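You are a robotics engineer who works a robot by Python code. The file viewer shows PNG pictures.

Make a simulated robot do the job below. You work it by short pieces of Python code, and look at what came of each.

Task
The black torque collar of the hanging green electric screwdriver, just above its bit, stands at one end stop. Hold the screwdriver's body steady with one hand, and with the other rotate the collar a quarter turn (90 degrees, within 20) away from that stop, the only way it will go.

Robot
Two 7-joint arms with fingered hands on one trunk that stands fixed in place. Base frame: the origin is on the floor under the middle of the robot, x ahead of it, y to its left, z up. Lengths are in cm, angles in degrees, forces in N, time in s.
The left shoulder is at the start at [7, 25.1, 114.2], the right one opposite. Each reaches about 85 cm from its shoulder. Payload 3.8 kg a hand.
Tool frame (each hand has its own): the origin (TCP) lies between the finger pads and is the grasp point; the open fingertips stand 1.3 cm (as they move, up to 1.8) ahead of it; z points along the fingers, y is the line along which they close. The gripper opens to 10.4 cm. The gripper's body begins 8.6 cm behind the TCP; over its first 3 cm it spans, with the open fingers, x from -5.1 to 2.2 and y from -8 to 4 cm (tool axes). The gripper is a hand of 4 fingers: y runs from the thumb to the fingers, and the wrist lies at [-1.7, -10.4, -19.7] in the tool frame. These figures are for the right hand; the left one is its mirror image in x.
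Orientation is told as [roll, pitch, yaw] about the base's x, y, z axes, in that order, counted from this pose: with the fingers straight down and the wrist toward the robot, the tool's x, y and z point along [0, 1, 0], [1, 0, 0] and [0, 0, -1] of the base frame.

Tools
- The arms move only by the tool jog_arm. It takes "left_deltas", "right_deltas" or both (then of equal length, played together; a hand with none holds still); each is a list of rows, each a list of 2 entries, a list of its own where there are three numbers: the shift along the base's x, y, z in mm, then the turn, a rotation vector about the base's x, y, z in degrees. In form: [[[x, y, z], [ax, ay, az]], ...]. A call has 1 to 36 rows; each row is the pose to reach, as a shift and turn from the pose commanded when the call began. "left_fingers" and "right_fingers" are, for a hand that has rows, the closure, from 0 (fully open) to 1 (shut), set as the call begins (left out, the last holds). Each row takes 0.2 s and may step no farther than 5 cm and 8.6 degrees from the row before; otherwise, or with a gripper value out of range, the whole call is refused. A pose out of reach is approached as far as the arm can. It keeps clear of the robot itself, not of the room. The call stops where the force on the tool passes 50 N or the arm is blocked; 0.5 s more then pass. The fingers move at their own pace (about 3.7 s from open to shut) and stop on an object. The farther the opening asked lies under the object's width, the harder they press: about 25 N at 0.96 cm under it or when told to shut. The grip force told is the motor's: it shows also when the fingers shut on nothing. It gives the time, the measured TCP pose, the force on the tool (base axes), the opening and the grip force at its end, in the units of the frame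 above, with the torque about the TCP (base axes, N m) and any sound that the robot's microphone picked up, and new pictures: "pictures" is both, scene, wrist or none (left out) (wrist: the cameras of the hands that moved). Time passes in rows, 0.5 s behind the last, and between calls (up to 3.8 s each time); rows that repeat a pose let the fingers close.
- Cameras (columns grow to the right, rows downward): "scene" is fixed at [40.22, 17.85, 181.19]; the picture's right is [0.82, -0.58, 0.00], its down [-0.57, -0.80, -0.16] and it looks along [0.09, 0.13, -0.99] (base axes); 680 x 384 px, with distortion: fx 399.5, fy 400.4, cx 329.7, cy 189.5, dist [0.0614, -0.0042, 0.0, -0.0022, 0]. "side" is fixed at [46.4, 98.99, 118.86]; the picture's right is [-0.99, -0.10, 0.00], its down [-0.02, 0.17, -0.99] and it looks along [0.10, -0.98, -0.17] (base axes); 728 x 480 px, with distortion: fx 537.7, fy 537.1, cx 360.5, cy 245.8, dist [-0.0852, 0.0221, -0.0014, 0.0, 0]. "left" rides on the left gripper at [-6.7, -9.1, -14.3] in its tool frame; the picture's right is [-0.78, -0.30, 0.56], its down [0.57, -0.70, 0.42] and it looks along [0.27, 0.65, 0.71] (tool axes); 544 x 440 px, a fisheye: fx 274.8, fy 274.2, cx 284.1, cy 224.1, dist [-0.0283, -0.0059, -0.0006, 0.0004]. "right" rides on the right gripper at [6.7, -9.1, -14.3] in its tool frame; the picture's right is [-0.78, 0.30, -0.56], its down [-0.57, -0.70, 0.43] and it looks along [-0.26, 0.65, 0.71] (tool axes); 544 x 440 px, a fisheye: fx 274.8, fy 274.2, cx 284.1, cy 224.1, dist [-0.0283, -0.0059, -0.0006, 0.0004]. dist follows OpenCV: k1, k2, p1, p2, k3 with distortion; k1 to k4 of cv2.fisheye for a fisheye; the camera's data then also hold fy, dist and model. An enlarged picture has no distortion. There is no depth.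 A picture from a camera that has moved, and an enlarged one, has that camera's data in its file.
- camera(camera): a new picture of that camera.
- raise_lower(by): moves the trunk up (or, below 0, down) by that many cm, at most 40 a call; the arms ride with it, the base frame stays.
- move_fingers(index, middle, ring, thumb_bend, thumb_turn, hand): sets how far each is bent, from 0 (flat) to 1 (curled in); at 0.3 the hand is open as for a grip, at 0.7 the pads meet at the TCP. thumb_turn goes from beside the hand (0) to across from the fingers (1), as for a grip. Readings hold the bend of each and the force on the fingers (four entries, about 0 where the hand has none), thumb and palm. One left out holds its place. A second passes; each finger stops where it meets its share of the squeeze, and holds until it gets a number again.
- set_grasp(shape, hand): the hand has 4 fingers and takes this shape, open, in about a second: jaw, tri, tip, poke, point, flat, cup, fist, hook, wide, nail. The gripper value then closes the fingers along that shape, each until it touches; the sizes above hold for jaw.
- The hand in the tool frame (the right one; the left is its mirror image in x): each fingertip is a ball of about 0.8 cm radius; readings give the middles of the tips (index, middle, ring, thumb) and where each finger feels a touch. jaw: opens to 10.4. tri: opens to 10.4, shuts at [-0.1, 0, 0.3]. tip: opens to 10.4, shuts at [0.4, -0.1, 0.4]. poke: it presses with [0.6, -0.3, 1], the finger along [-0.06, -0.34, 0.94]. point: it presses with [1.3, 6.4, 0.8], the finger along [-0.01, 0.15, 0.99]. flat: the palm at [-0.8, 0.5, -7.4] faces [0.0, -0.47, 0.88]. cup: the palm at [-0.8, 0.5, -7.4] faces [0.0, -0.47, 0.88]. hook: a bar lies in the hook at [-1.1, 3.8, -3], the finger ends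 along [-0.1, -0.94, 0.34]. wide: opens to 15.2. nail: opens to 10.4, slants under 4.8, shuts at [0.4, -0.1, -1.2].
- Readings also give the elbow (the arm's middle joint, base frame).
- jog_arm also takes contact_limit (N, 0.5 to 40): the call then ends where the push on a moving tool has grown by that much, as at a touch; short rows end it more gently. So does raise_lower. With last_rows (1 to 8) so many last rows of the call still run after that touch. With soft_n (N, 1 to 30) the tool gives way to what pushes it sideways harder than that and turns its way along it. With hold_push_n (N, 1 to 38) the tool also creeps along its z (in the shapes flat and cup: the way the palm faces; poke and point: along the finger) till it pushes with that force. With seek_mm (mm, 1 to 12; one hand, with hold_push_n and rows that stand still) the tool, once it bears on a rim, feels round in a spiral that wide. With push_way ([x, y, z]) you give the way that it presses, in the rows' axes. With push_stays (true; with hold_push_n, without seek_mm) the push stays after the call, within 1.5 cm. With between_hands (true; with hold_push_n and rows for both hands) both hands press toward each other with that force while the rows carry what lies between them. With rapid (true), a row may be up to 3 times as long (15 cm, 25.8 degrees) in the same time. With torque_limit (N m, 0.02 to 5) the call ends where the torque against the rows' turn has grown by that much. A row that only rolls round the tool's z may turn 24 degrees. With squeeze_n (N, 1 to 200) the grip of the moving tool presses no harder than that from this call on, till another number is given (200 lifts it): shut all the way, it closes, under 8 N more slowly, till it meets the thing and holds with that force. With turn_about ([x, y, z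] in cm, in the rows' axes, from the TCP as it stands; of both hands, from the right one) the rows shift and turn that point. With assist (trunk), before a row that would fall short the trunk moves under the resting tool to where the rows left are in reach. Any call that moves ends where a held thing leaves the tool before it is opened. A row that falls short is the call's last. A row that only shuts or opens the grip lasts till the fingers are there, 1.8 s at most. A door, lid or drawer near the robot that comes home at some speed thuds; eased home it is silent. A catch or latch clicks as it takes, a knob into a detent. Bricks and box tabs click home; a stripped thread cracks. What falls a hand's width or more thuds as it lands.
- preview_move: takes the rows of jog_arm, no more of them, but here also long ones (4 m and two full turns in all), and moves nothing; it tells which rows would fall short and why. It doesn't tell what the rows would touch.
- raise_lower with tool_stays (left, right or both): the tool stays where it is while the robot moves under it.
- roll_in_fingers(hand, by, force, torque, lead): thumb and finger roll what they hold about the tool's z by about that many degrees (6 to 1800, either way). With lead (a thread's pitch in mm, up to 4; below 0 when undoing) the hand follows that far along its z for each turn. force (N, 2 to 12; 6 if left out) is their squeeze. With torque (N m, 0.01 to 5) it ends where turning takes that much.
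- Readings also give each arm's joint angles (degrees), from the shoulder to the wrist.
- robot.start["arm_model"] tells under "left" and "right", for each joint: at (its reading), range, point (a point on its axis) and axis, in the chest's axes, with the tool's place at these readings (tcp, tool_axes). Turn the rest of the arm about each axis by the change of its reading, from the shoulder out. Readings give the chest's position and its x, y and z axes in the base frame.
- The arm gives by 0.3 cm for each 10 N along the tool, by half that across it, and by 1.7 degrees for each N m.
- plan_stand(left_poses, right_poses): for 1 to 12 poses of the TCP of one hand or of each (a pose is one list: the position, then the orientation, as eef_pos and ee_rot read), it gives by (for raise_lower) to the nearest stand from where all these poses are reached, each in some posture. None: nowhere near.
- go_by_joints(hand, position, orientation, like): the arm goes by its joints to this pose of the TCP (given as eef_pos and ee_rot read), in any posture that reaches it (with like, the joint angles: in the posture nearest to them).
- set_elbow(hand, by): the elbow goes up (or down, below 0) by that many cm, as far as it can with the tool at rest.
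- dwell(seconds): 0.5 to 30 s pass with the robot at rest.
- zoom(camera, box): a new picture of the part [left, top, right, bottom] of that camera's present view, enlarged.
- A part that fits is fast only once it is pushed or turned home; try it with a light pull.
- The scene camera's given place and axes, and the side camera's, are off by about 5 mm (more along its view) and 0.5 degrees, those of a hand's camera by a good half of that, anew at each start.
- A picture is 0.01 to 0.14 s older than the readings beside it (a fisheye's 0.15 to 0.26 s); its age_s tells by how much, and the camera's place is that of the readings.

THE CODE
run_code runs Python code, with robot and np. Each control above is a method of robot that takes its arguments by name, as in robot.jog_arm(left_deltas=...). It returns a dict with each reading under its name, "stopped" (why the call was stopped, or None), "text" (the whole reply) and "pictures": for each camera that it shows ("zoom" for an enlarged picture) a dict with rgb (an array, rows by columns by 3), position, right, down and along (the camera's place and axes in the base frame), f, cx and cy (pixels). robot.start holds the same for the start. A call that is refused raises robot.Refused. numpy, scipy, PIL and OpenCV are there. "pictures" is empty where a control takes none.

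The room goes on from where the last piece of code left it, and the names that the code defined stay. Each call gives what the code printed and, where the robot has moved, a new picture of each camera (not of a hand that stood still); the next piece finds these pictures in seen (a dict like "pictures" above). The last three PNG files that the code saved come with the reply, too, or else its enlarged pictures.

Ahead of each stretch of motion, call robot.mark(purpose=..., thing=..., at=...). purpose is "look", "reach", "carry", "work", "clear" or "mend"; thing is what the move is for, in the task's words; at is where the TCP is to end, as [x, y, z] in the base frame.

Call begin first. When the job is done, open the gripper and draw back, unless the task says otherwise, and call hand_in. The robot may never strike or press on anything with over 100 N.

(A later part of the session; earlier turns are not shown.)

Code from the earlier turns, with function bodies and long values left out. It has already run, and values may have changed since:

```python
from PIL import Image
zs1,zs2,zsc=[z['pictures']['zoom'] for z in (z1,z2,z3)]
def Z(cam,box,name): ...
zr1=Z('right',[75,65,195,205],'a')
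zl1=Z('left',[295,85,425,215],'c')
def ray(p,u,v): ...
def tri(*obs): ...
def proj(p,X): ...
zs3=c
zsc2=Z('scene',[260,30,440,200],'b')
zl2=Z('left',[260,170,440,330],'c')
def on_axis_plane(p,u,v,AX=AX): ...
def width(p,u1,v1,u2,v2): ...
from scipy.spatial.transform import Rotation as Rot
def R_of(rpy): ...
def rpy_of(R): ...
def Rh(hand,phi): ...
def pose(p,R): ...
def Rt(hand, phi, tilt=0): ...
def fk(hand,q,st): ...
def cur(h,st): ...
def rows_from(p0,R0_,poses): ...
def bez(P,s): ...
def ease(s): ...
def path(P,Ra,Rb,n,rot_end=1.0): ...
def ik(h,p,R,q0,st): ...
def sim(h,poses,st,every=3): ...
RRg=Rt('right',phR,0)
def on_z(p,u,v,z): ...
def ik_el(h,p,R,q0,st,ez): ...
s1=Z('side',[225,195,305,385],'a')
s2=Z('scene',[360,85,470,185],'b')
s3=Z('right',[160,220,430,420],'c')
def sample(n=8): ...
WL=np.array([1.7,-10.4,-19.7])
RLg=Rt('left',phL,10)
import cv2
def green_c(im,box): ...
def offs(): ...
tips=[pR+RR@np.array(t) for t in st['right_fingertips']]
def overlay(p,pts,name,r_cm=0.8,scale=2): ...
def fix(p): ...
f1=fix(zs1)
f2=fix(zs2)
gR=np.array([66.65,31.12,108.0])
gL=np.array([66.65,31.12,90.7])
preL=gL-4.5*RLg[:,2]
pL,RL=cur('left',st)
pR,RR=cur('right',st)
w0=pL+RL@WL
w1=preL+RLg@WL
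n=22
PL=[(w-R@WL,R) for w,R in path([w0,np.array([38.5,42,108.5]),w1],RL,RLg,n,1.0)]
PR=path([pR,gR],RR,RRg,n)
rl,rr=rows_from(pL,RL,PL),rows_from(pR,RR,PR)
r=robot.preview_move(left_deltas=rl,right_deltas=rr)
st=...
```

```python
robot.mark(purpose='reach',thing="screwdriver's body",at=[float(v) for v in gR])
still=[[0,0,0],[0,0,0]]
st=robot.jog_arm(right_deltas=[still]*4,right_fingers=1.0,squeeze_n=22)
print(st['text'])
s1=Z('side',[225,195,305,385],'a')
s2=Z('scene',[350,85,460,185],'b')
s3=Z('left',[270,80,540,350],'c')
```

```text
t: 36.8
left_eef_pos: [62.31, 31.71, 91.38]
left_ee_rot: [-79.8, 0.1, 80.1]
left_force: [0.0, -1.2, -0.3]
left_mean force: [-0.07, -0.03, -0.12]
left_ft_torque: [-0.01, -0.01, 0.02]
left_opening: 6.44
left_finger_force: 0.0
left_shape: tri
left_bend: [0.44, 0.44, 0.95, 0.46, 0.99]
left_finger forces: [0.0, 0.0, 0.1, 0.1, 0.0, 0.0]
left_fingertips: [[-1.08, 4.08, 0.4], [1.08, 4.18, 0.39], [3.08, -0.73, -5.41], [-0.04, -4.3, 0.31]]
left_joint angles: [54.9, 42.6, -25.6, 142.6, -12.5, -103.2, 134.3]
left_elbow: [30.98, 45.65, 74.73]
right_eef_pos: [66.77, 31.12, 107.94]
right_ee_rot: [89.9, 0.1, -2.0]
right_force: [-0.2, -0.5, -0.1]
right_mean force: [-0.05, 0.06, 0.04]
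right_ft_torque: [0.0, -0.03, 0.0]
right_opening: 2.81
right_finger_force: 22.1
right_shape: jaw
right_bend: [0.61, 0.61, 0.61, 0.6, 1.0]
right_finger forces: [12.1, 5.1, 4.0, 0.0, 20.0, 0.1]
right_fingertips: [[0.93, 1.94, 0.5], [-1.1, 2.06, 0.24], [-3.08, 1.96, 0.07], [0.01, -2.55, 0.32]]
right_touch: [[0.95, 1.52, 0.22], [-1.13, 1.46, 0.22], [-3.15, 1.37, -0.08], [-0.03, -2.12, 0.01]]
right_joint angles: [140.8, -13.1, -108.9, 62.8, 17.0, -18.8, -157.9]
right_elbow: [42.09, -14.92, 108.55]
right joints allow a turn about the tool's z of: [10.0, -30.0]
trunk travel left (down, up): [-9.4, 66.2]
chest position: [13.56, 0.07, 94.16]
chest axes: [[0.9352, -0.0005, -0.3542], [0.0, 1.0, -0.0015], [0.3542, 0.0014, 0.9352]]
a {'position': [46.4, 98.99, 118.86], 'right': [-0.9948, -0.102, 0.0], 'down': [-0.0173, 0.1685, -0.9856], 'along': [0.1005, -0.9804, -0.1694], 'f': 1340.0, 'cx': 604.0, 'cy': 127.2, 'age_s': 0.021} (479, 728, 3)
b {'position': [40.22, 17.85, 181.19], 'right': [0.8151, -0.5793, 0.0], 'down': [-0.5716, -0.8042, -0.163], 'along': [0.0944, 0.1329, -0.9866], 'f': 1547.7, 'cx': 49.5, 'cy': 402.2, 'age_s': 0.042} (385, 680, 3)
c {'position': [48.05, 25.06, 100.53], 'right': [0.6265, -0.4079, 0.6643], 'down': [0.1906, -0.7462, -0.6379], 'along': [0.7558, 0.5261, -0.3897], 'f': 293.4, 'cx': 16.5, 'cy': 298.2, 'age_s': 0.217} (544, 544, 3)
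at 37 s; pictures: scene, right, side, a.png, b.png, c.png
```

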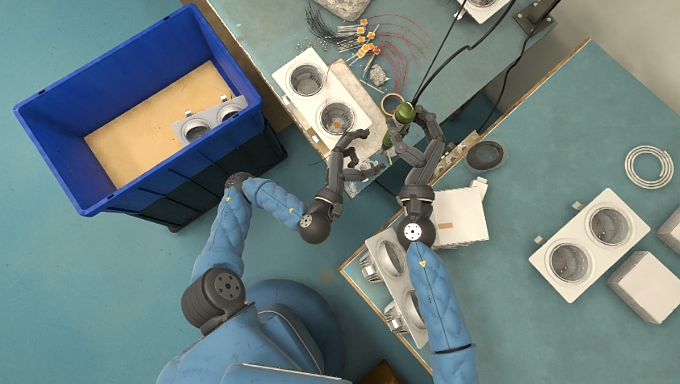

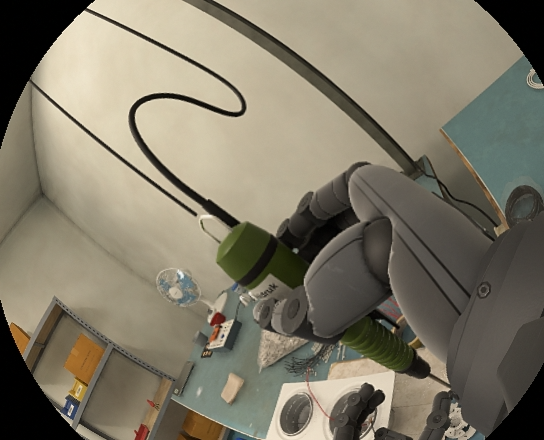

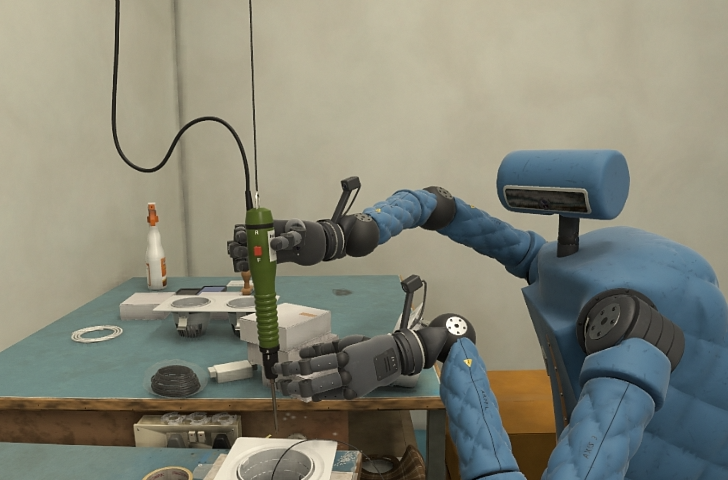

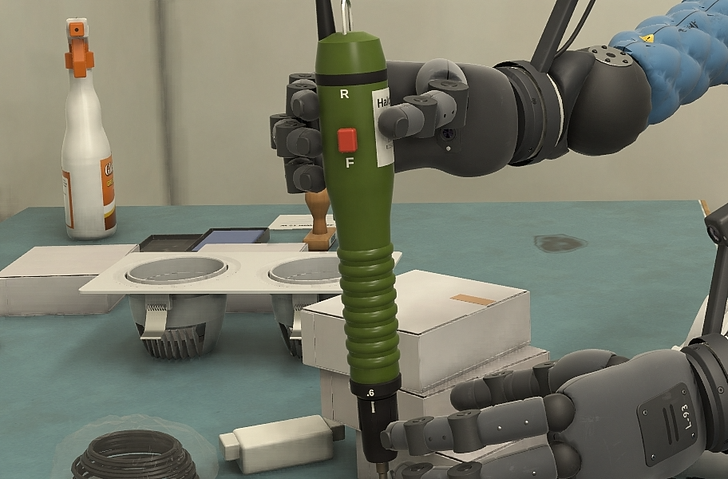

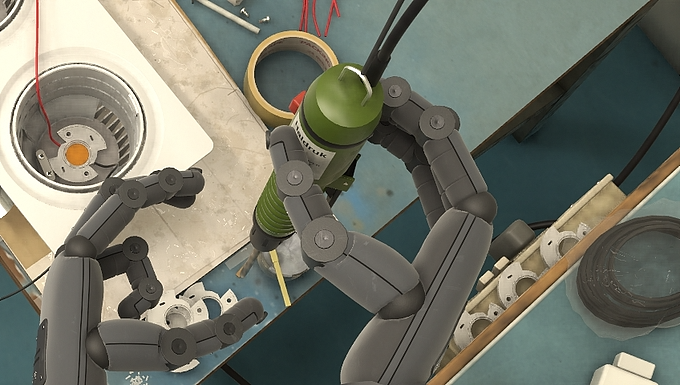

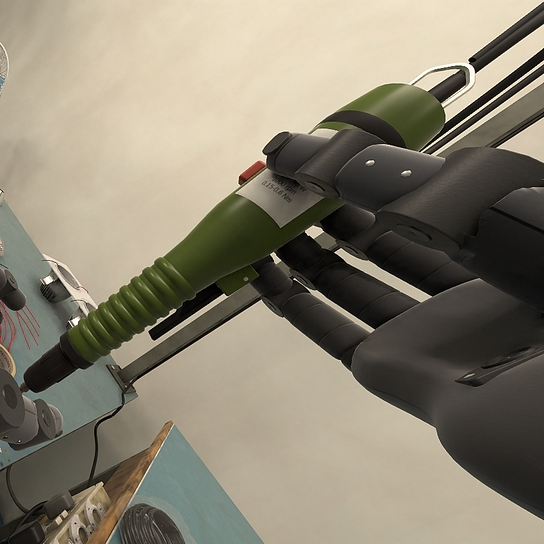

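```python
t1=Z('side',[230,335,310,435],'a')
t2=Z('left',[270,235,380,345],'b')
t3=Z('right',[370,325,470,425],'c')
pL,RL=cur('left',st)
tipsL=[pL+RL@np.array(t) for t in st['left_fingertips']]
print(np.round(tipsL,2))
print([proj(fix(t1),t).round(0) for t in tipsL]); print([proj(s2,t).round(0) for t in tipsL]); print([proj(t2,t).round(0) for t in tipsL]); print([proj(t3,t).round(0) for t in tipsL])
```

```text
a {'position': [46.4, 98.99, 118.86], 'right': [-0.9948, -0.102, 0.0], 'down': [-0.0173, 0.1685, -0.9856], 'along': [0.1005, -0.9804, -0.1694], 'f': 2499.9, 'cx': 789.9, 'cy': -417.1, 'age_s': 0.021} (479, 728, 3)
b {'position': [48.05, 25.06, 100.53], 'right': [0.6265, -0.4079, 0.6643], 'down': [0.1906, -0.7462, -0.6379], 'along': [0.7558, 0.5261, -0.3897], 'f': 1181.6, 'cx': 70.7, 'cy': -47.3, 'age_s': 0.217} (544, 544, 3)
c {'position': [57.4, 17.31, 114.47], 'right': [0.2762, -0.5691, -0.7746], 'down': [-0.6842, 0.4496, -0.5743], 'along': [0.675, 0.6885, -0.2651], 'f': 649.8, 'cx': -211.5, 'cy': -262.0, 'age_s': 0.218} (544, 544, 3)
[[63.59 35.63 92.36]
 [63.22 35.79 90.24]
 [56.4  32.   89.31]
 [61.88 27.42 91.37]]
[array([392., 159.]), array([406., 235.]), array([673., 221.]), array([516.,  89.])]
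[array([196., 181.]), array([187., 193.]), array([132., 309.]), array([253., 311.])]
[array([ 71., -31.]), array([-25.,  34.]), array([-346.,  247.]), array([196., 473.])]
[array([ 30., 217.]), array([ 66., 252.]), array([226., 615.]), array([328., 333.])]
at 37 s; pictures: a.png, b.png, c.png
```

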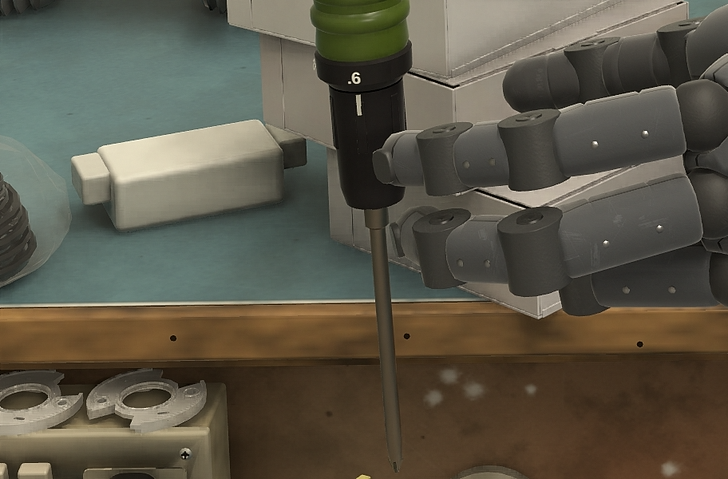

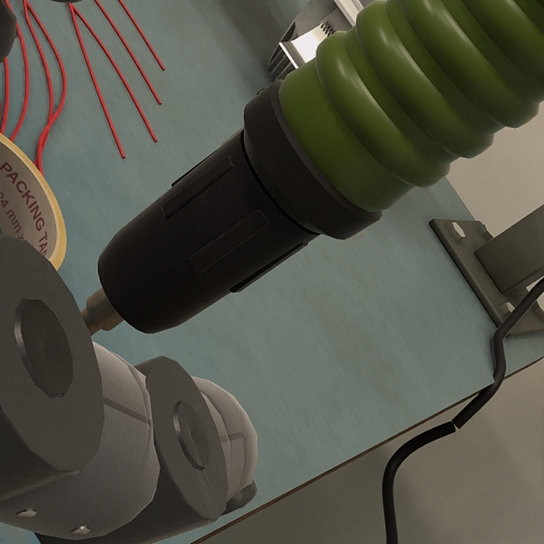

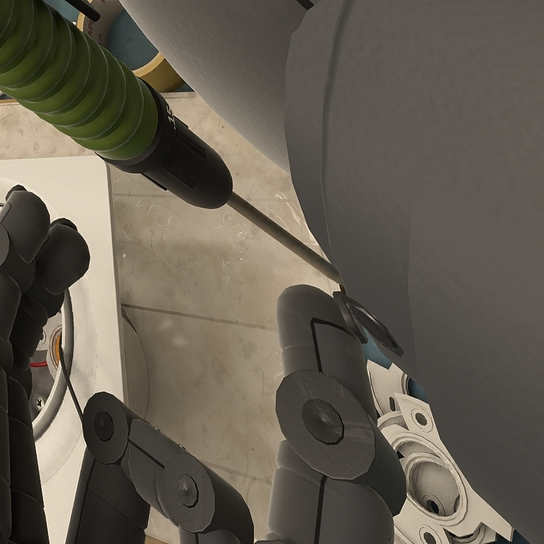

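```python
def sh(p,du,dv):
    q=dict(p); q['cx']=p['cx']+du; q['cy']=p['cy']+dv; return q
T1=sh(fix(t1),14,0); S1=sh(fix(s1),14*1340/2500,0); S2=sh(s2,-4.5,0.5); T3=sh(t3,-2.5,-2)
ct=tri((T1,367,80),(t2,281,182.5)); cb=tri((T1,374,198),(t2,124,295)); print(ct,cb)
print('ring top',tri((T1,363,50),(t2,328,146)))
bt=tri((T1,396,470),(S2,242,277)); print('bit tip',bt)
lt=tri((S1,348,36),(S2,348,88),(s3,424,105)); print('body top',lt)
for X in (ct[0],cb[0],bt[0]): print(proj(T3,X).round(0),proj(S2,X).round(0))
ax=lt[0]-cb[0]; ax/=np.linalg.norm(ax); print(ax, (lt[0]-bt[0])/np.linalg.norm(lt[0]-bt[0]))
def rings(p,cs,name,ax,scale=2):
    im=cv2.resize(p['rgb'],None,fx=scale,fy=scale,interpolation=cv2.INTER_CUBIC).copy()
    e1=np.cross([0,1,0],ax);e1/=np.linalg.norm(e1);e2=np.cross(ax,e1)
    for c0,r in cs:
        pts=np.array([(proj(p,c0+r*(np.cos(t)*e1+np.sin(t)*e2))+0.5)*scale-0.5 for t in np.linspace(0,2*np.pi,40)])
        cv2.polylines(im,[pts.round().astype(np.int32)],True,(255,0,0),1)
    Image.fromarray(im).save(name+'.png')
cs=[(ct[0],1.08),(cb[0],0.86)]
rings(t2,cs,'a',ax,1); rings(T3,cs,'b',ax,1); rings(S2,cs,'c',ax,2)
```

```text
(array([65.89, 31.12, 92.8 ]), [0.07, 0.07]) (array([65.75, 31.17, 89.16]), [0.1, 0.1])
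ring top (array([65.99, 31.17, 93.77]), [0.03, 0.03])
bit tip (array([65.52, 30.73, 80.41]), [0.02, 0.02])
body top (array([ 66.93,  30.9 , 112.43]), [0.11, 0.15, 0.19])
[135. 134.] [269. 217.]
[202. 183.] [258. 235.]
[360. 284.] [242. 277.]
[ 0.0506406  -0.01158726  0.99864972] [0.04399173 0.00530397 0.99901782]
at 37 s; pictures: a.png, b.png, c.png
```

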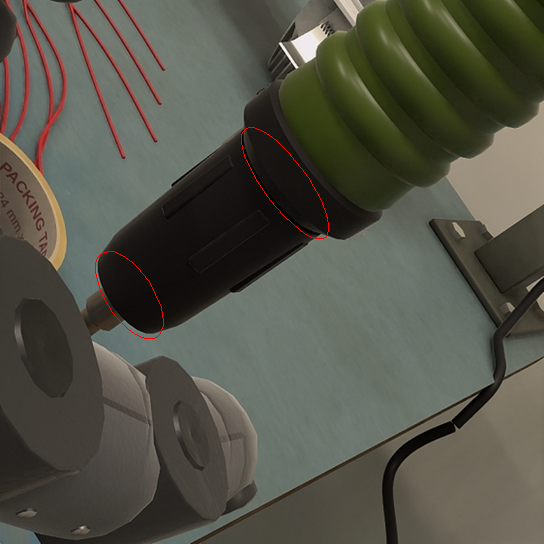

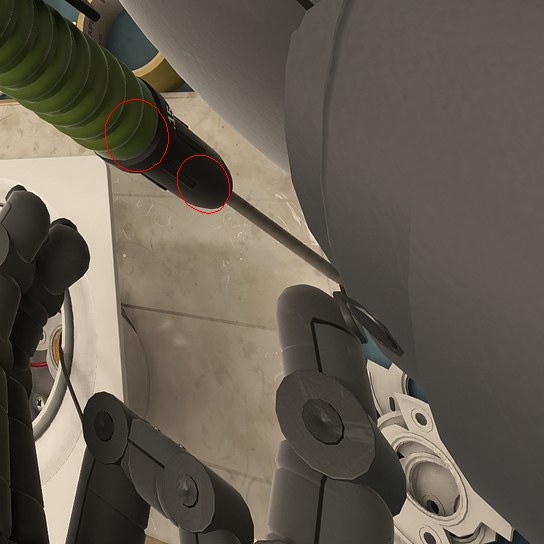

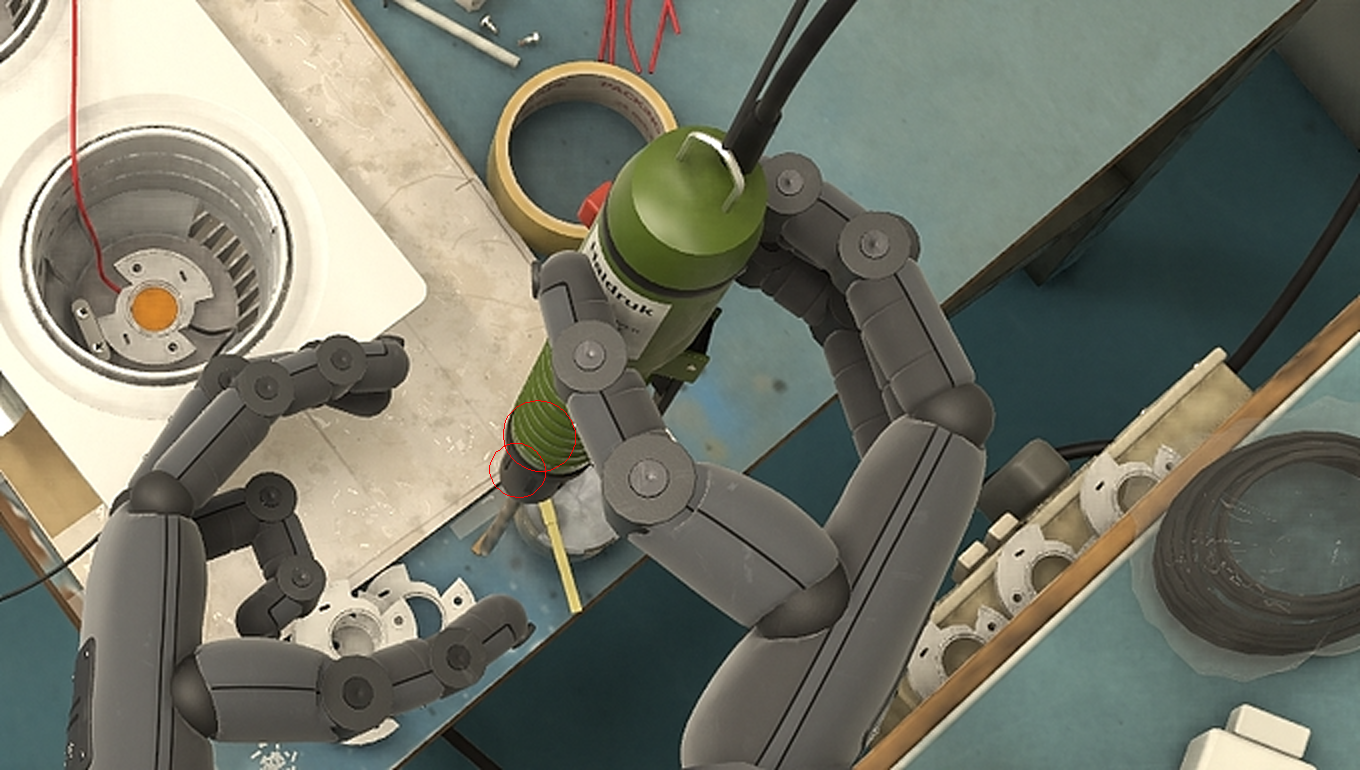

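```python
ax=np.array([0.045,0,0.999]); ax/=np.linalg.norm(ax)
C=np.array([65.85,31.05,90.9])
gL=C-RLg@np.array([0,-0.12,0.1])
pL,RL=cur('left',st)
robot.mark(purpose='reach',thing="black torque collar",at=[float(v) for v in gL])
st=robot.jog_arm(left_deltas=rows_from(pL,RL,path([pL,gL],RL,RLg,6)),left_fingers=0.55)
print(gL); print(st['text'])
u1=Z('side',[230,335,310,435],'a')
u2=Z('left',[210,185,360,335],'b')
u3=Z('right',[370,325,470,425],'c')
```

```text
[65.77385315 31.18527794 90.91736482]
t: 38.4
left_eef_pos: [65.69, 31.11, 91.04]
left_ee_rot: [-79.9, 0.1, 80.2]
left_force: [-0.6, -0.8, 0.3]
left_ft_torque: [0.0, 0.0, -0.01]
left_opening: 4.55
left_finger_force: 0.0
left_shape: tri
left_bend: [0.52, 0.52, 0.95, 0.53, 1.0]
left_finger forces: [0.0, 0.0, 0.0, 0.0, 0.0, 0.1]
left_fingertips: [[-0.99, 3.08, 0.38], [1.09, 3.09, 0.41], [3.08, -0.73, -5.41], [0.02, -3.14, 0.37]]
left_joint angles: [57.4, 39.9, -28.1, 135.3, -14.1, -99.0, 134.8]
left_elbow: [32.52, 44.68, 75.01]
right_eef_pos: [66.77, 31.13, 107.94]
right_ee_rot: [89.9, 0.1, -2.0]
right_force: [-0.5, 0.0, 0.7]
right_ft_torque: [0.0, -0.03, 0.04]
right_opening: 2.81
right_finger_force: 21.5
right_shape: jaw
right_bend: [0.61, 0.61, 0.61, 0.6, 1.0]
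right_finger forces: [12.1, 5.0, 4.1, 0.0, 20.1, 0.0]
right_fingertips: [[0.93, 1.94, 0.5], [-1.1, 2.06, 0.24], [-3.08, 1.96, 0.07], [0.01, -2.55, 0.32]]
right_touch: [[1.04, 1.49, 0.19], [-1.16, 1.48, 0.25], [-3.02, 1.33, -0.09], [0.02, -2.08, 0.04]]
right_joint angles: [140.6, -13.1, -108.9, 62.8, 16.9, -18.9, -157.9]
right_elbow: [42.09, -14.92, 108.55]
left joints allow a turn about the tool's z of: [140.0, -60.0]
trunk travel left (down, up): [-9.4, 66.2]
chest position: [13.65, 0.18, 94.31]
chest axes: [[0.9355, -0.0005, -0.3533], [0.0, 1.0, -0.0015], [0.3533, 0.0014, 0.9355]]
a {'position': [46.4, 98.99, 118.86], 'right': [-0.9948, -0.102, 0.0], 'down': [-0.0173, 0.1685, -0.9856], 'along': [0.1005, -0.9804, -0.1694], 'f': 2499.9, 'cx': 789.9, 'cy': -417.1, 'age_s': 0.025} (479, 728, 3)
b {'position': [51.51, 24.41, 100.2], 'right': [0.6255, -0.4074, 0.6654], 'down': [0.1915, -0.7466, -0.6371], 'along': [0.7563, 0.5259, -0.389], 'f': 908.8, 'cx': 268.4, 'cy': 137.2, 'age_s': 0.221} (544, 544, 3)
c {'position': [57.4, 17.31, 114.47], 'right': [0.2762, -0.569, -0.7746], 'down': [-0.6842, 0.4497, -0.5743], 'along': [0.675, 0.6885, -0.2651], 'f': 649.8, 'cx': -211.5, 'cy': -262.0, 'age_s': 0.222} (544, 544, 3)
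at 38 s; pictures: scene, left, side, a.png, b.png, c.png
```

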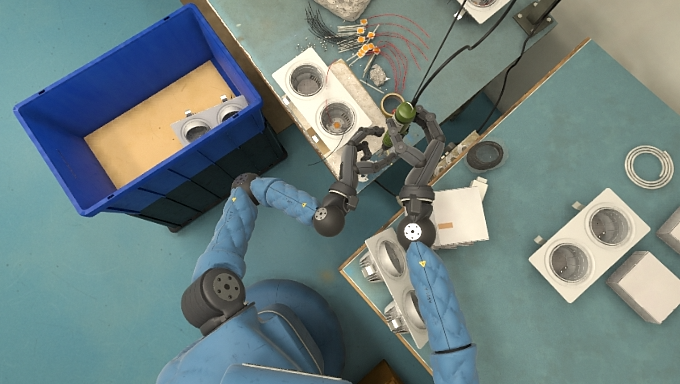

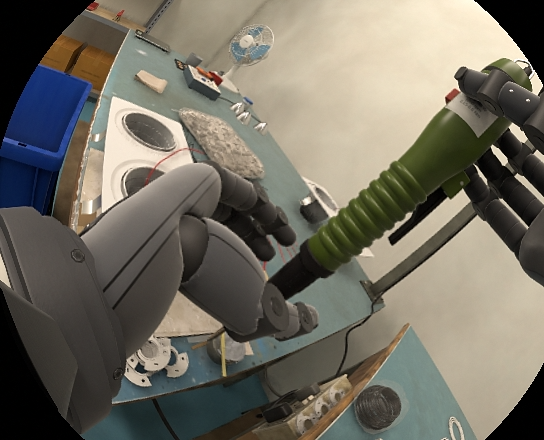

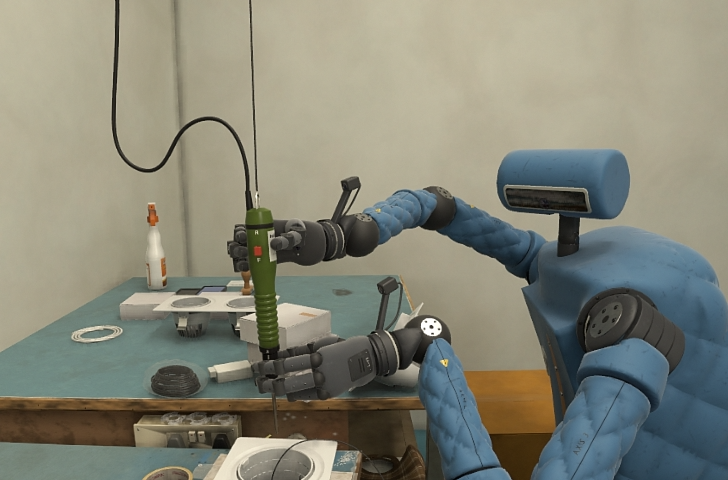

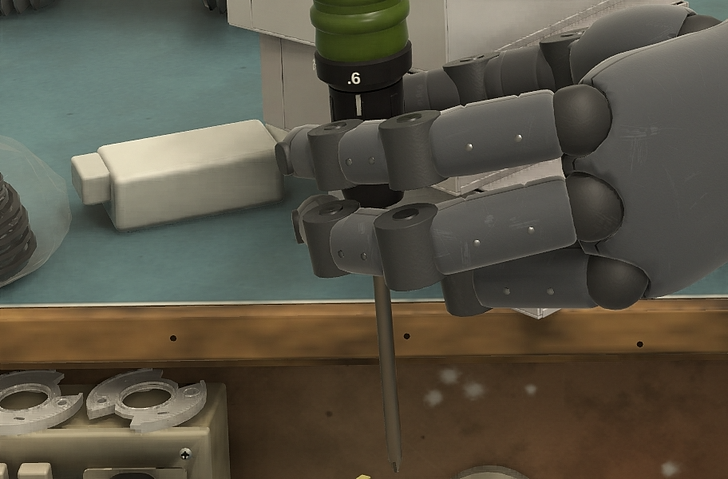

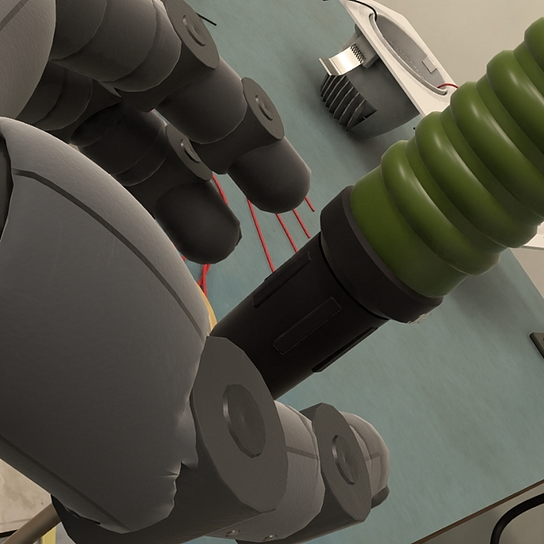

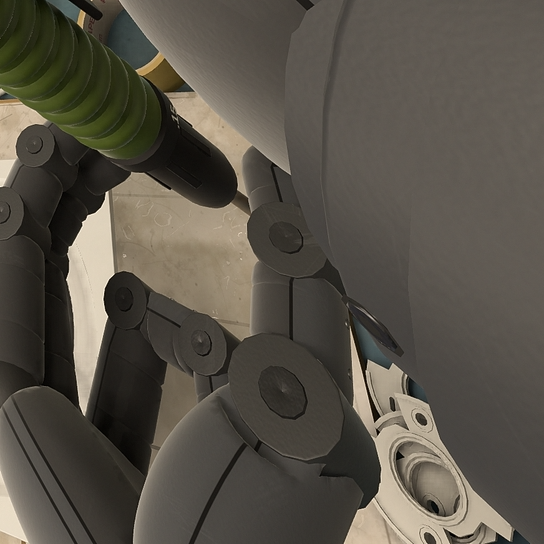

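```python
pL,RL=cur('left',st)
tipsL=[pL+RL@np.array(t) for t in st['left_fingertips']]
U1=sh(fix(u1),14,0)
print([proj(U1,t).round(0) for t in tipsL]); print([proj(u2,t).round(0) for t in tipsL])
ct2=tri((U1,367,80),(u2,354,276)); print(ct2)
mid=ct2[0]-ax*1.8; loc=RL.T@(mid-pL); print('collar middle in tool',loc.round(2))
if abs(loc[0])<0.35 and abs(loc[1])<0.5 and -0.25<loc[2]<0.5:
    st=robot.jog_arm(left_deltas=[still]*3,left_fingers=1.0,squeeze_n=20)
    print(st['text'])
    v1=Z('side',[230,335,310,435],'a')
    v2=Z('left',[210,185,360,335],'b')
    v3=Z('right',[370,325,470,425],'c')
```

```text
[array([311., 147.]), array([324., 218.]), array([575., 219.]), array([410., 103.])]
[array([274., 182.]), array([202., 234.]), array([-59., 362.]), array([334., 473.])]
(array([66.03, 30.86, 92.83]), [0.08, 0.08])
collar middle in tool [-0.04 -0.2   0.29]
t: 40.9
left_eef_pos: [65.68, 31.08, 91.05]
left_ee_rot: [-79.8, 0.1, 80.1]
left_force: [0.4, -1.0, -0.3]
left_mean force: [0.04, -0.26, -0.05]
left_ft_torque: [0.03, 0.01, 0.01]
left_opening: 1.42
left_finger_force: 20.3
left_shape: tri
left_bend: [0.65, 0.65, 1.0, 0.65, 1.0]
left_finger forces: [8.3, 11.0, 0.1, 0.1, 19.1, 0.0]
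left_fingertips: [[-0.83, 1.49, 0.26], [1.05, 1.43, 0.39], [3.0, -0.62, -6.21], [-0.03, -1.51, 0.28]]
left_touch: [[-0.8, 0.94, 0.18], [1.14, 0.93, 0.44], -, [-0.03, -0.91, 0.16]]
left_joint angles: [57.5, 39.9, -28.2, 135.4, -14.1, -99.0, 134.8]
left_elbow: [32.52, 44.68, 75.01]
right_eef_pos: [66.76, 31.15, 107.94]
right_ee_rot: [90.0, 0.2, -2.0]
right_force: [-0.8, 0.6, 0.4]
right_mean force: [-0.07, 0.2, 0.39]
right_ft_torque: [0.04, -0.02, 0.0]
right_opening: 2.81
right_finger_force: 21.6
right_shape: jaw
right_bend: [0.61, 0.61, 0.61, 0.6, 1.0]
right_finger forces: [11.9, 5.0, 4.0, 0.1, 20.2, 0.0]
right_fingertips: [[0.93, 1.94, 0.5], [-1.1, 2.06, 0.24], [-3.1, 2.07, -0.03], [0.01, -2.55, 0.32]]
right_touch: [[0.91, 1.45, 0.21], [-1.09, 1.35, 0.14], [-3.12, 1.42, -0.18], [-0.04, -2.06, 0.01]]
right_joint angles: [140.6, -13.1, -108.8, 62.7, 16.8, -18.9, -157.9]
right_elbow: [42.09, -14.92, 108.55]
left joints allow a turn about the tool's z of: [140.0, -60.0]
trunk travel left (down, up): [-9.4, 66.2]
chest position: [13.65, 0.18, 94.32]
chest axes: [[0.9355, -0.0005, -0.3532], [0.0, 1.0, -0.0015], [0.3532, 0.0014, 0.9355]]
a {'position': [46.4, 98.99, 118.86], 'right': [-0.9948, -0.102, 0.0], 'down': [-0.0173, 0.1685, -0.9856], 'along': [0.1005, -0.9804, -0.1694], 'f': 2499.9, 'cx': 789.9, 'cy': -417.1, 'age_s': 0.032} (479, 728, 3)
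b {'position': [51.5, 24.39, 100.21], 'right': [0.6255, -0.408, 0.665], 'down': [0.1911, -0.7462, -0.6377], 'along': [0.7564, 0.526, -0.3888], 'f': 908.8, 'cx': 268.4, 'cy': 137.2, 'age_s': 0.227} (544, 544, 3)
c {'position': [57.39, 17.33, 114.46], 'right': [0.2756, -0.5682, -0.7755], 'down': [-0.6845, 0.4505, -0.5733], 'along': [0.675, 0.6887, -0.2647], 'f': 649.8, 'cx': -211.5, 'cy': -262.0, 'age_s': 0.228} (544, 544, 3)
at 41 s; pictures: scene, left, side, a.png, b.png, c.png
```

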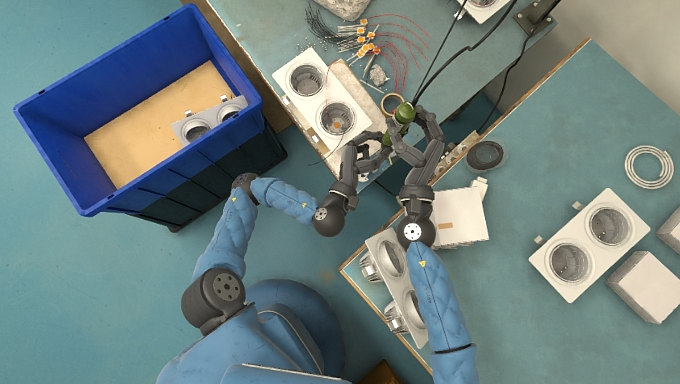

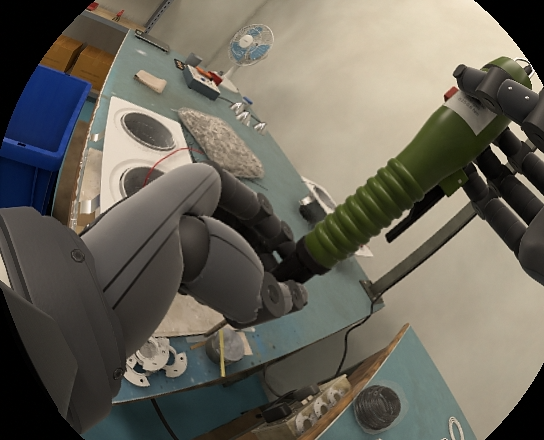

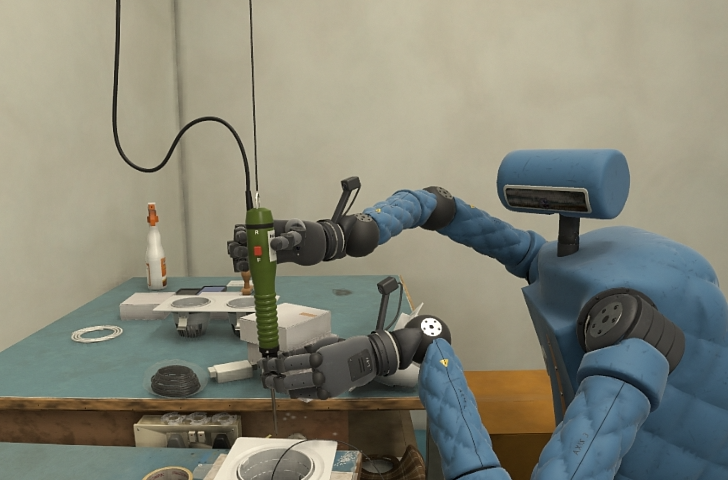

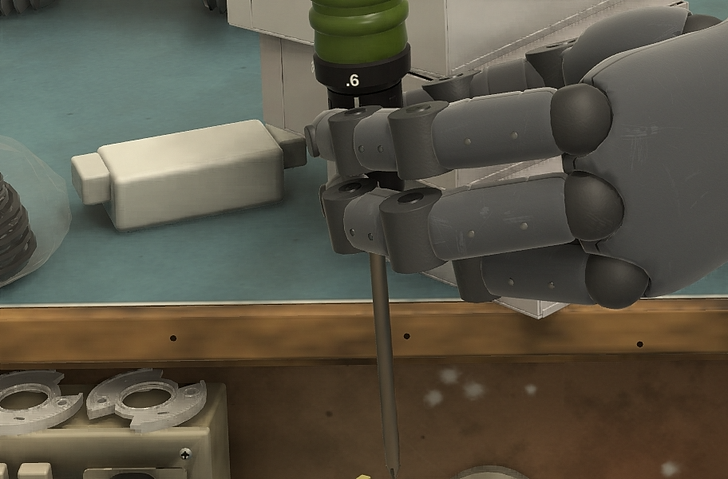

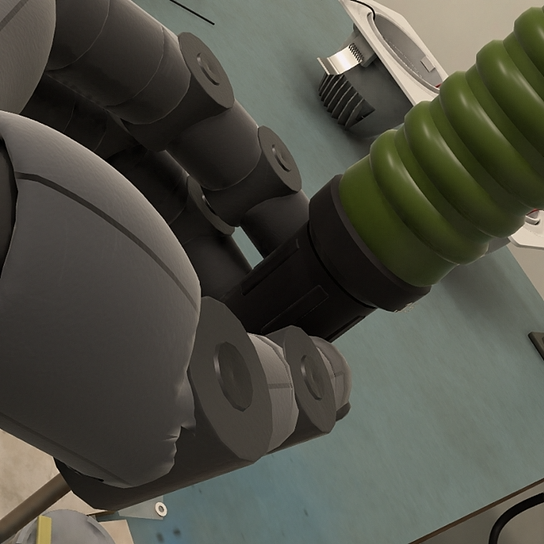

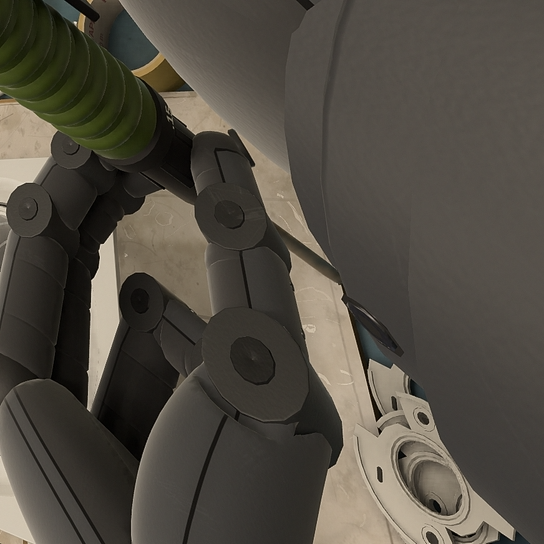

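```python
ax=np.array([0.041,-0.01,0.999]); ax/=np.linalg.norm(ax)
cl=np.array([0,0,0.2])
def turn_rows(R,angs):
    out=[]
    for a_ in angs:
        Q=Rot.from_rotvec(-ax*np.radians(a_)).as_matrix(); d=R@cl-Q@R@cl
        out.append([[float(v) for v in d*10],[float(v) for v in -ax*a_]])
    return out
pL,RL=cur('left',st); RL_start=RL.copy(); pL_start=pL.copy()
print(robot.preview_move(left_deltas=turn_rows(RL,np.arange(5,101,5)))['text'])
robot.mark(purpose='work',thing="black torque collar",at=[float(v) for v in pL])
st=robot.jog_arm(left_deltas=turn_rows(RL,[1.5,4,7,10,13,16,19,22,25]),torque_limit=0.3)
print(st['text'])
w1_=Z('side',[230,335,310,435],'a')
w2=Z('left',[210,185,360,335],'b')
w3=Z('right',[370,325,470,425],'c')
```

```text
every row is in reach
left fingertips at the last pose, as now bent (base frame): [[67.2, 30.4, 91.8], [67.1, 30.6, 89.9], [67.5, 37.8, 88.9], [64.4, 31.5, 91.1]]
t: 43.2
left_eef_pos: [65.74, 31.13, 91.05]
left_ee_rot: [-80.3, 0.6, 55.1]
left_force: [0.8, -1.1, -0.3]
left_ft_torque: [0.04, 0.01, 0.02]
left_opening: 1.42
left_finger_force: 20.1
left_shape: tri
left_bend: [0.65, 0.65, 1.0, 0.65, 1.0]
left_finger forces: [8.4, 11.1, 0.1, 0.1, 19.7, 0.1]
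left_fingertips: [[-0.83, 1.49, 0.26], [1.05, 1.43, 0.39], [3.02, -0.53, -6.45], [-0.03, -1.51, 0.28]]
left_touch: [[-0.76, 0.98, 0.17], [1.04, 0.94, 0.43], -, [-0.01, -0.9, 0.22]]
left_joint angles: [43.2, 57.5, -11.3, 134.5, 15.0, -63.9, 134.7]
left_elbow: [24.4, 52.25, 78.72]
right_eef_pos: [66.78, 31.14, 107.95]
right_ee_rot: [90.0, 0.0, -2.2]
right_force: [-0.8, 1.0, 1.1]
right_ft_torque: [0.04, -0.04, -0.04]
right_opening: 2.8
right_finger_force: 22.0
right_shape: jaw
right_bend: [0.61, 0.61, 0.61, 0.6, 1.0]
right_finger forces: [11.7, 5.0, 4.1, 0.0, 20.2, 0.0]
right_fingertips: [[0.93, 1.94, 0.5], [-1.1, 2.06, 0.24], [-3.1, 2.07, -0.03], [0.01, -2.55, 0.32]]
right_touch: [[0.89, 1.52, 0.26], [-1.02, 1.37, 0.19], [-3.05, 1.44, -0.12], [-0.02, -2.14, 0.09]]
right_joint angles: [140.4, -13.1, -108.8, 62.7, 16.7, -18.9, -157.9]
right_elbow: [42.32, -15.11, 108.33]
left joints allow a turn about the tool's z of: [350.0, -80.0]
trunk travel left (down, up): [-9.4, 66.2]
chest position: [13.47, 0.18, 94.29]
chest axes: [[0.9359, -0.0007, -0.3522], [0.0001, 1.0, -0.0018], [0.3522, 0.0017, 0.9359]]
a {'position': [46.4, 98.99, 118.86], 'right': [-0.9948, -0.102, 0.0], 'down': [-0.0173, 0.1685, -0.9856], 'along': [0.1005, -0.9804, -0.1694], 'f': 2499.9, 'cx': 789.9, 'cy': -417.1, 'age_s': 0.037} (479, 728, 3)
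b {'position': [49.98, 31.18, 100.04], 'right': [0.3953, -0.6254, 0.6728], 'down': [-0.1407, -0.7651, -0.6284], 'along': [0.9077, 0.1537, -0.3904], 'f': 908.8, 'cx': 268.4, 'cy': 137.2, 'age_s': 0.2} (544, 544, 3)
c {'position': [57.4, 17.33, 114.48], 'right': [0.2755, -0.5686, -0.7752], 'down': [-0.6839, 0.4508, -0.5737], 'along': [0.6756, 0.6881, -0.2646], 'f': 649.8, 'cx': -211.5, 'cy': -262.0, 'age_s': 0.234} (544, 544, 3)
at 43 s; pictures: scene, left, side, a.png, b.png, c.png
```

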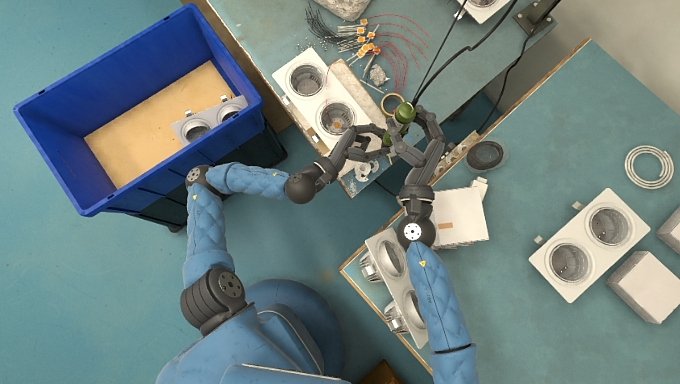

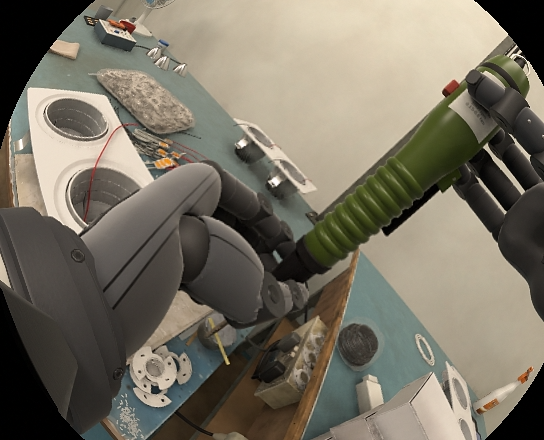

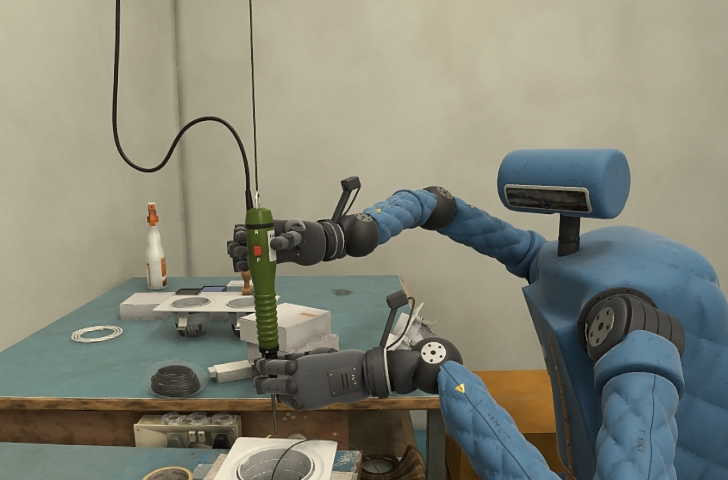

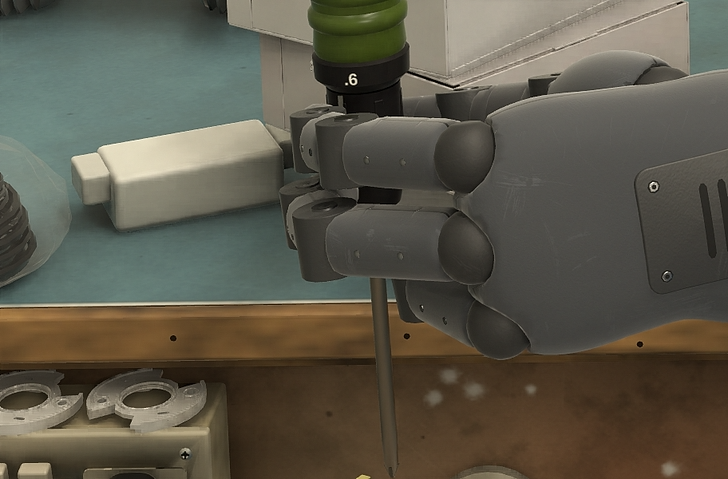

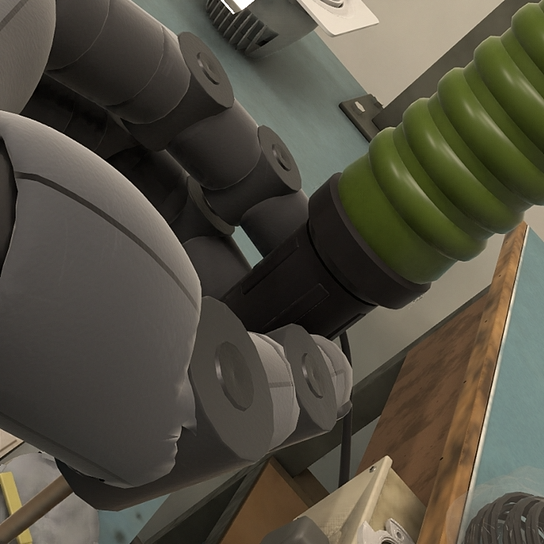

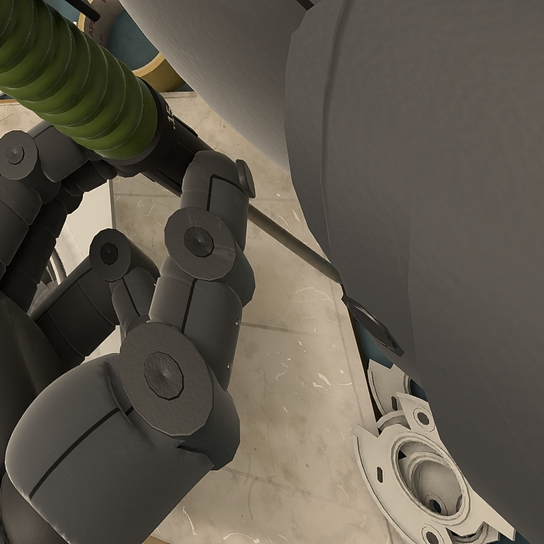

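```python
pL,RL=cur('left',st)
angs=[67*ease(i/20) for i in range(1,21)]
robot.mark(purpose='work',thing="black torque collar",at=[float(v) for v in pL])
st=robot.jog_arm(left_deltas=turn_rows(RL,angs),torque_limit=0.3,contact_limit=8)
print(st['text'])
pL,RL=cur('left',st); print('hand turned',Rot.from_matrix(RL@RL_start.T).as_rotvec(degrees=True).round(1))
x1=Z('side',[200,270,420,470],'a')
x2=Z('left',[210,185,360,335],'b')
x3=Z('right',[370,325,470,425],'c')
```

```text
t: 47.6
left_eef_pos: [65.9, 31.52, 91.02]
left_ee_rot: [-82.3, 2.4, -12.0]
left_force: [0.4, -1.0, 0.3]
left_ft_torque: [0.01, -0.07, 0.02]
left_opening: 1.43
left_finger_force: 19.7
left_shape: tri
left_bend: [0.65, 0.66, 1.0, 0.65, 1.0]
left_finger forces: [8.5, 11.7, 0.1, 0.0, 19.6, 0.1]
left_fingertips: [[-0.83, 1.49, 0.26], [1.05, 1.43, 0.39], [2.99, -0.38, -6.54], [-0.03, -1.51, 0.28]]
left_touch: [[-0.71, 0.91, 0.27], [1.05, 0.91, 0.45], -, [0.02, -0.89, 0.1]]
left_joint angles: [67.3, 53.6, -18.8, 77.1, 127.6, -70.4, 26.2]
left_elbow: [31.77, 50.43, 82.27]
right_eef_pos: [66.79, 31.15, 107.95]
right_ee_rot: [90.0, 0.1, -2.2]
right_force: [-0.6, 0.8, 0.3]
right_ft_torque: [0.06, 0.08, -0.04]
right_opening: 2.7
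right_finger_force: 21.9
right_shape: jaw
right_bend: [0.61, 0.61, 0.61, 0.6, 1.0]
right_finger forces: [12.4, 4.2, 3.8, 0.0, 20.0, 0.0]
right_fingertips: [[0.93, 1.94, 0.5], [-1.1, 1.93, 0.42], [-3.1, 2.07, -0.03], [0.01, -2.55, 0.32]]
right_touch: [[0.92, 1.52, 0.22], [-1.09, 1.42, 0.27], [-3.08, 1.42, -0.12], [0.05, -2.05, 0.16]]
right_joint angles: [140.6, -13.0, -108.8, 62.9, 16.8, -19.0, -157.8]
right_elbow: [42.32, -15.11, 108.33]
left joints allow a turn about the tool's z of: [80.0, -90.0]
trunk travel left (down, up): [-9.4, 66.2]
chest position: [13.66, 0.13, 94.27]
chest axes: [[0.9354, -0.0006, -0.3537], [0.0, 1.0, -0.0019], [0.3537, 0.0018, 0.9354]]
hand turned [ -3.7   0.6 -92. ]
a {'position': [46.4, 98.99, 118.86], 'right': [-0.9948, -0.102, 0.0], 'down': [-0.0173, 0.1685, -0.9856], 'along': [0.1005, -0.9804, -0.1694], 'f': 1252.0, 'cx': 484.8, 'cy': -56.5, 'age_s': 0.042} (479, 728, 3)
b {'position': [60.18, 46.1, 99.99], 'right': [-0.3967, -0.5868, 0.7059], 'down': [-0.7834, -0.1845, -0.5935], 'along': [0.4785, -0.7884, -0.3866], 'f': 908.8, 'cx': 268.4, 'cy': 137.2, 'age_s': 0.204} (544, 544, 3)
c {'position': [57.41, 17.33, 114.47], 'right': [0.2746, -0.5678, -0.7761], 'down': [-0.6845, 0.4515, -0.5725], 'along': [0.6754, 0.6884, -0.2646], 'f': 649.8, 'cx': -211.5, 'cy': -262.0, 'age_s': 0.239} (544, 544, 3)
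at 48 s; pictures: scene, left, side, a.png, b.png, c.png
```

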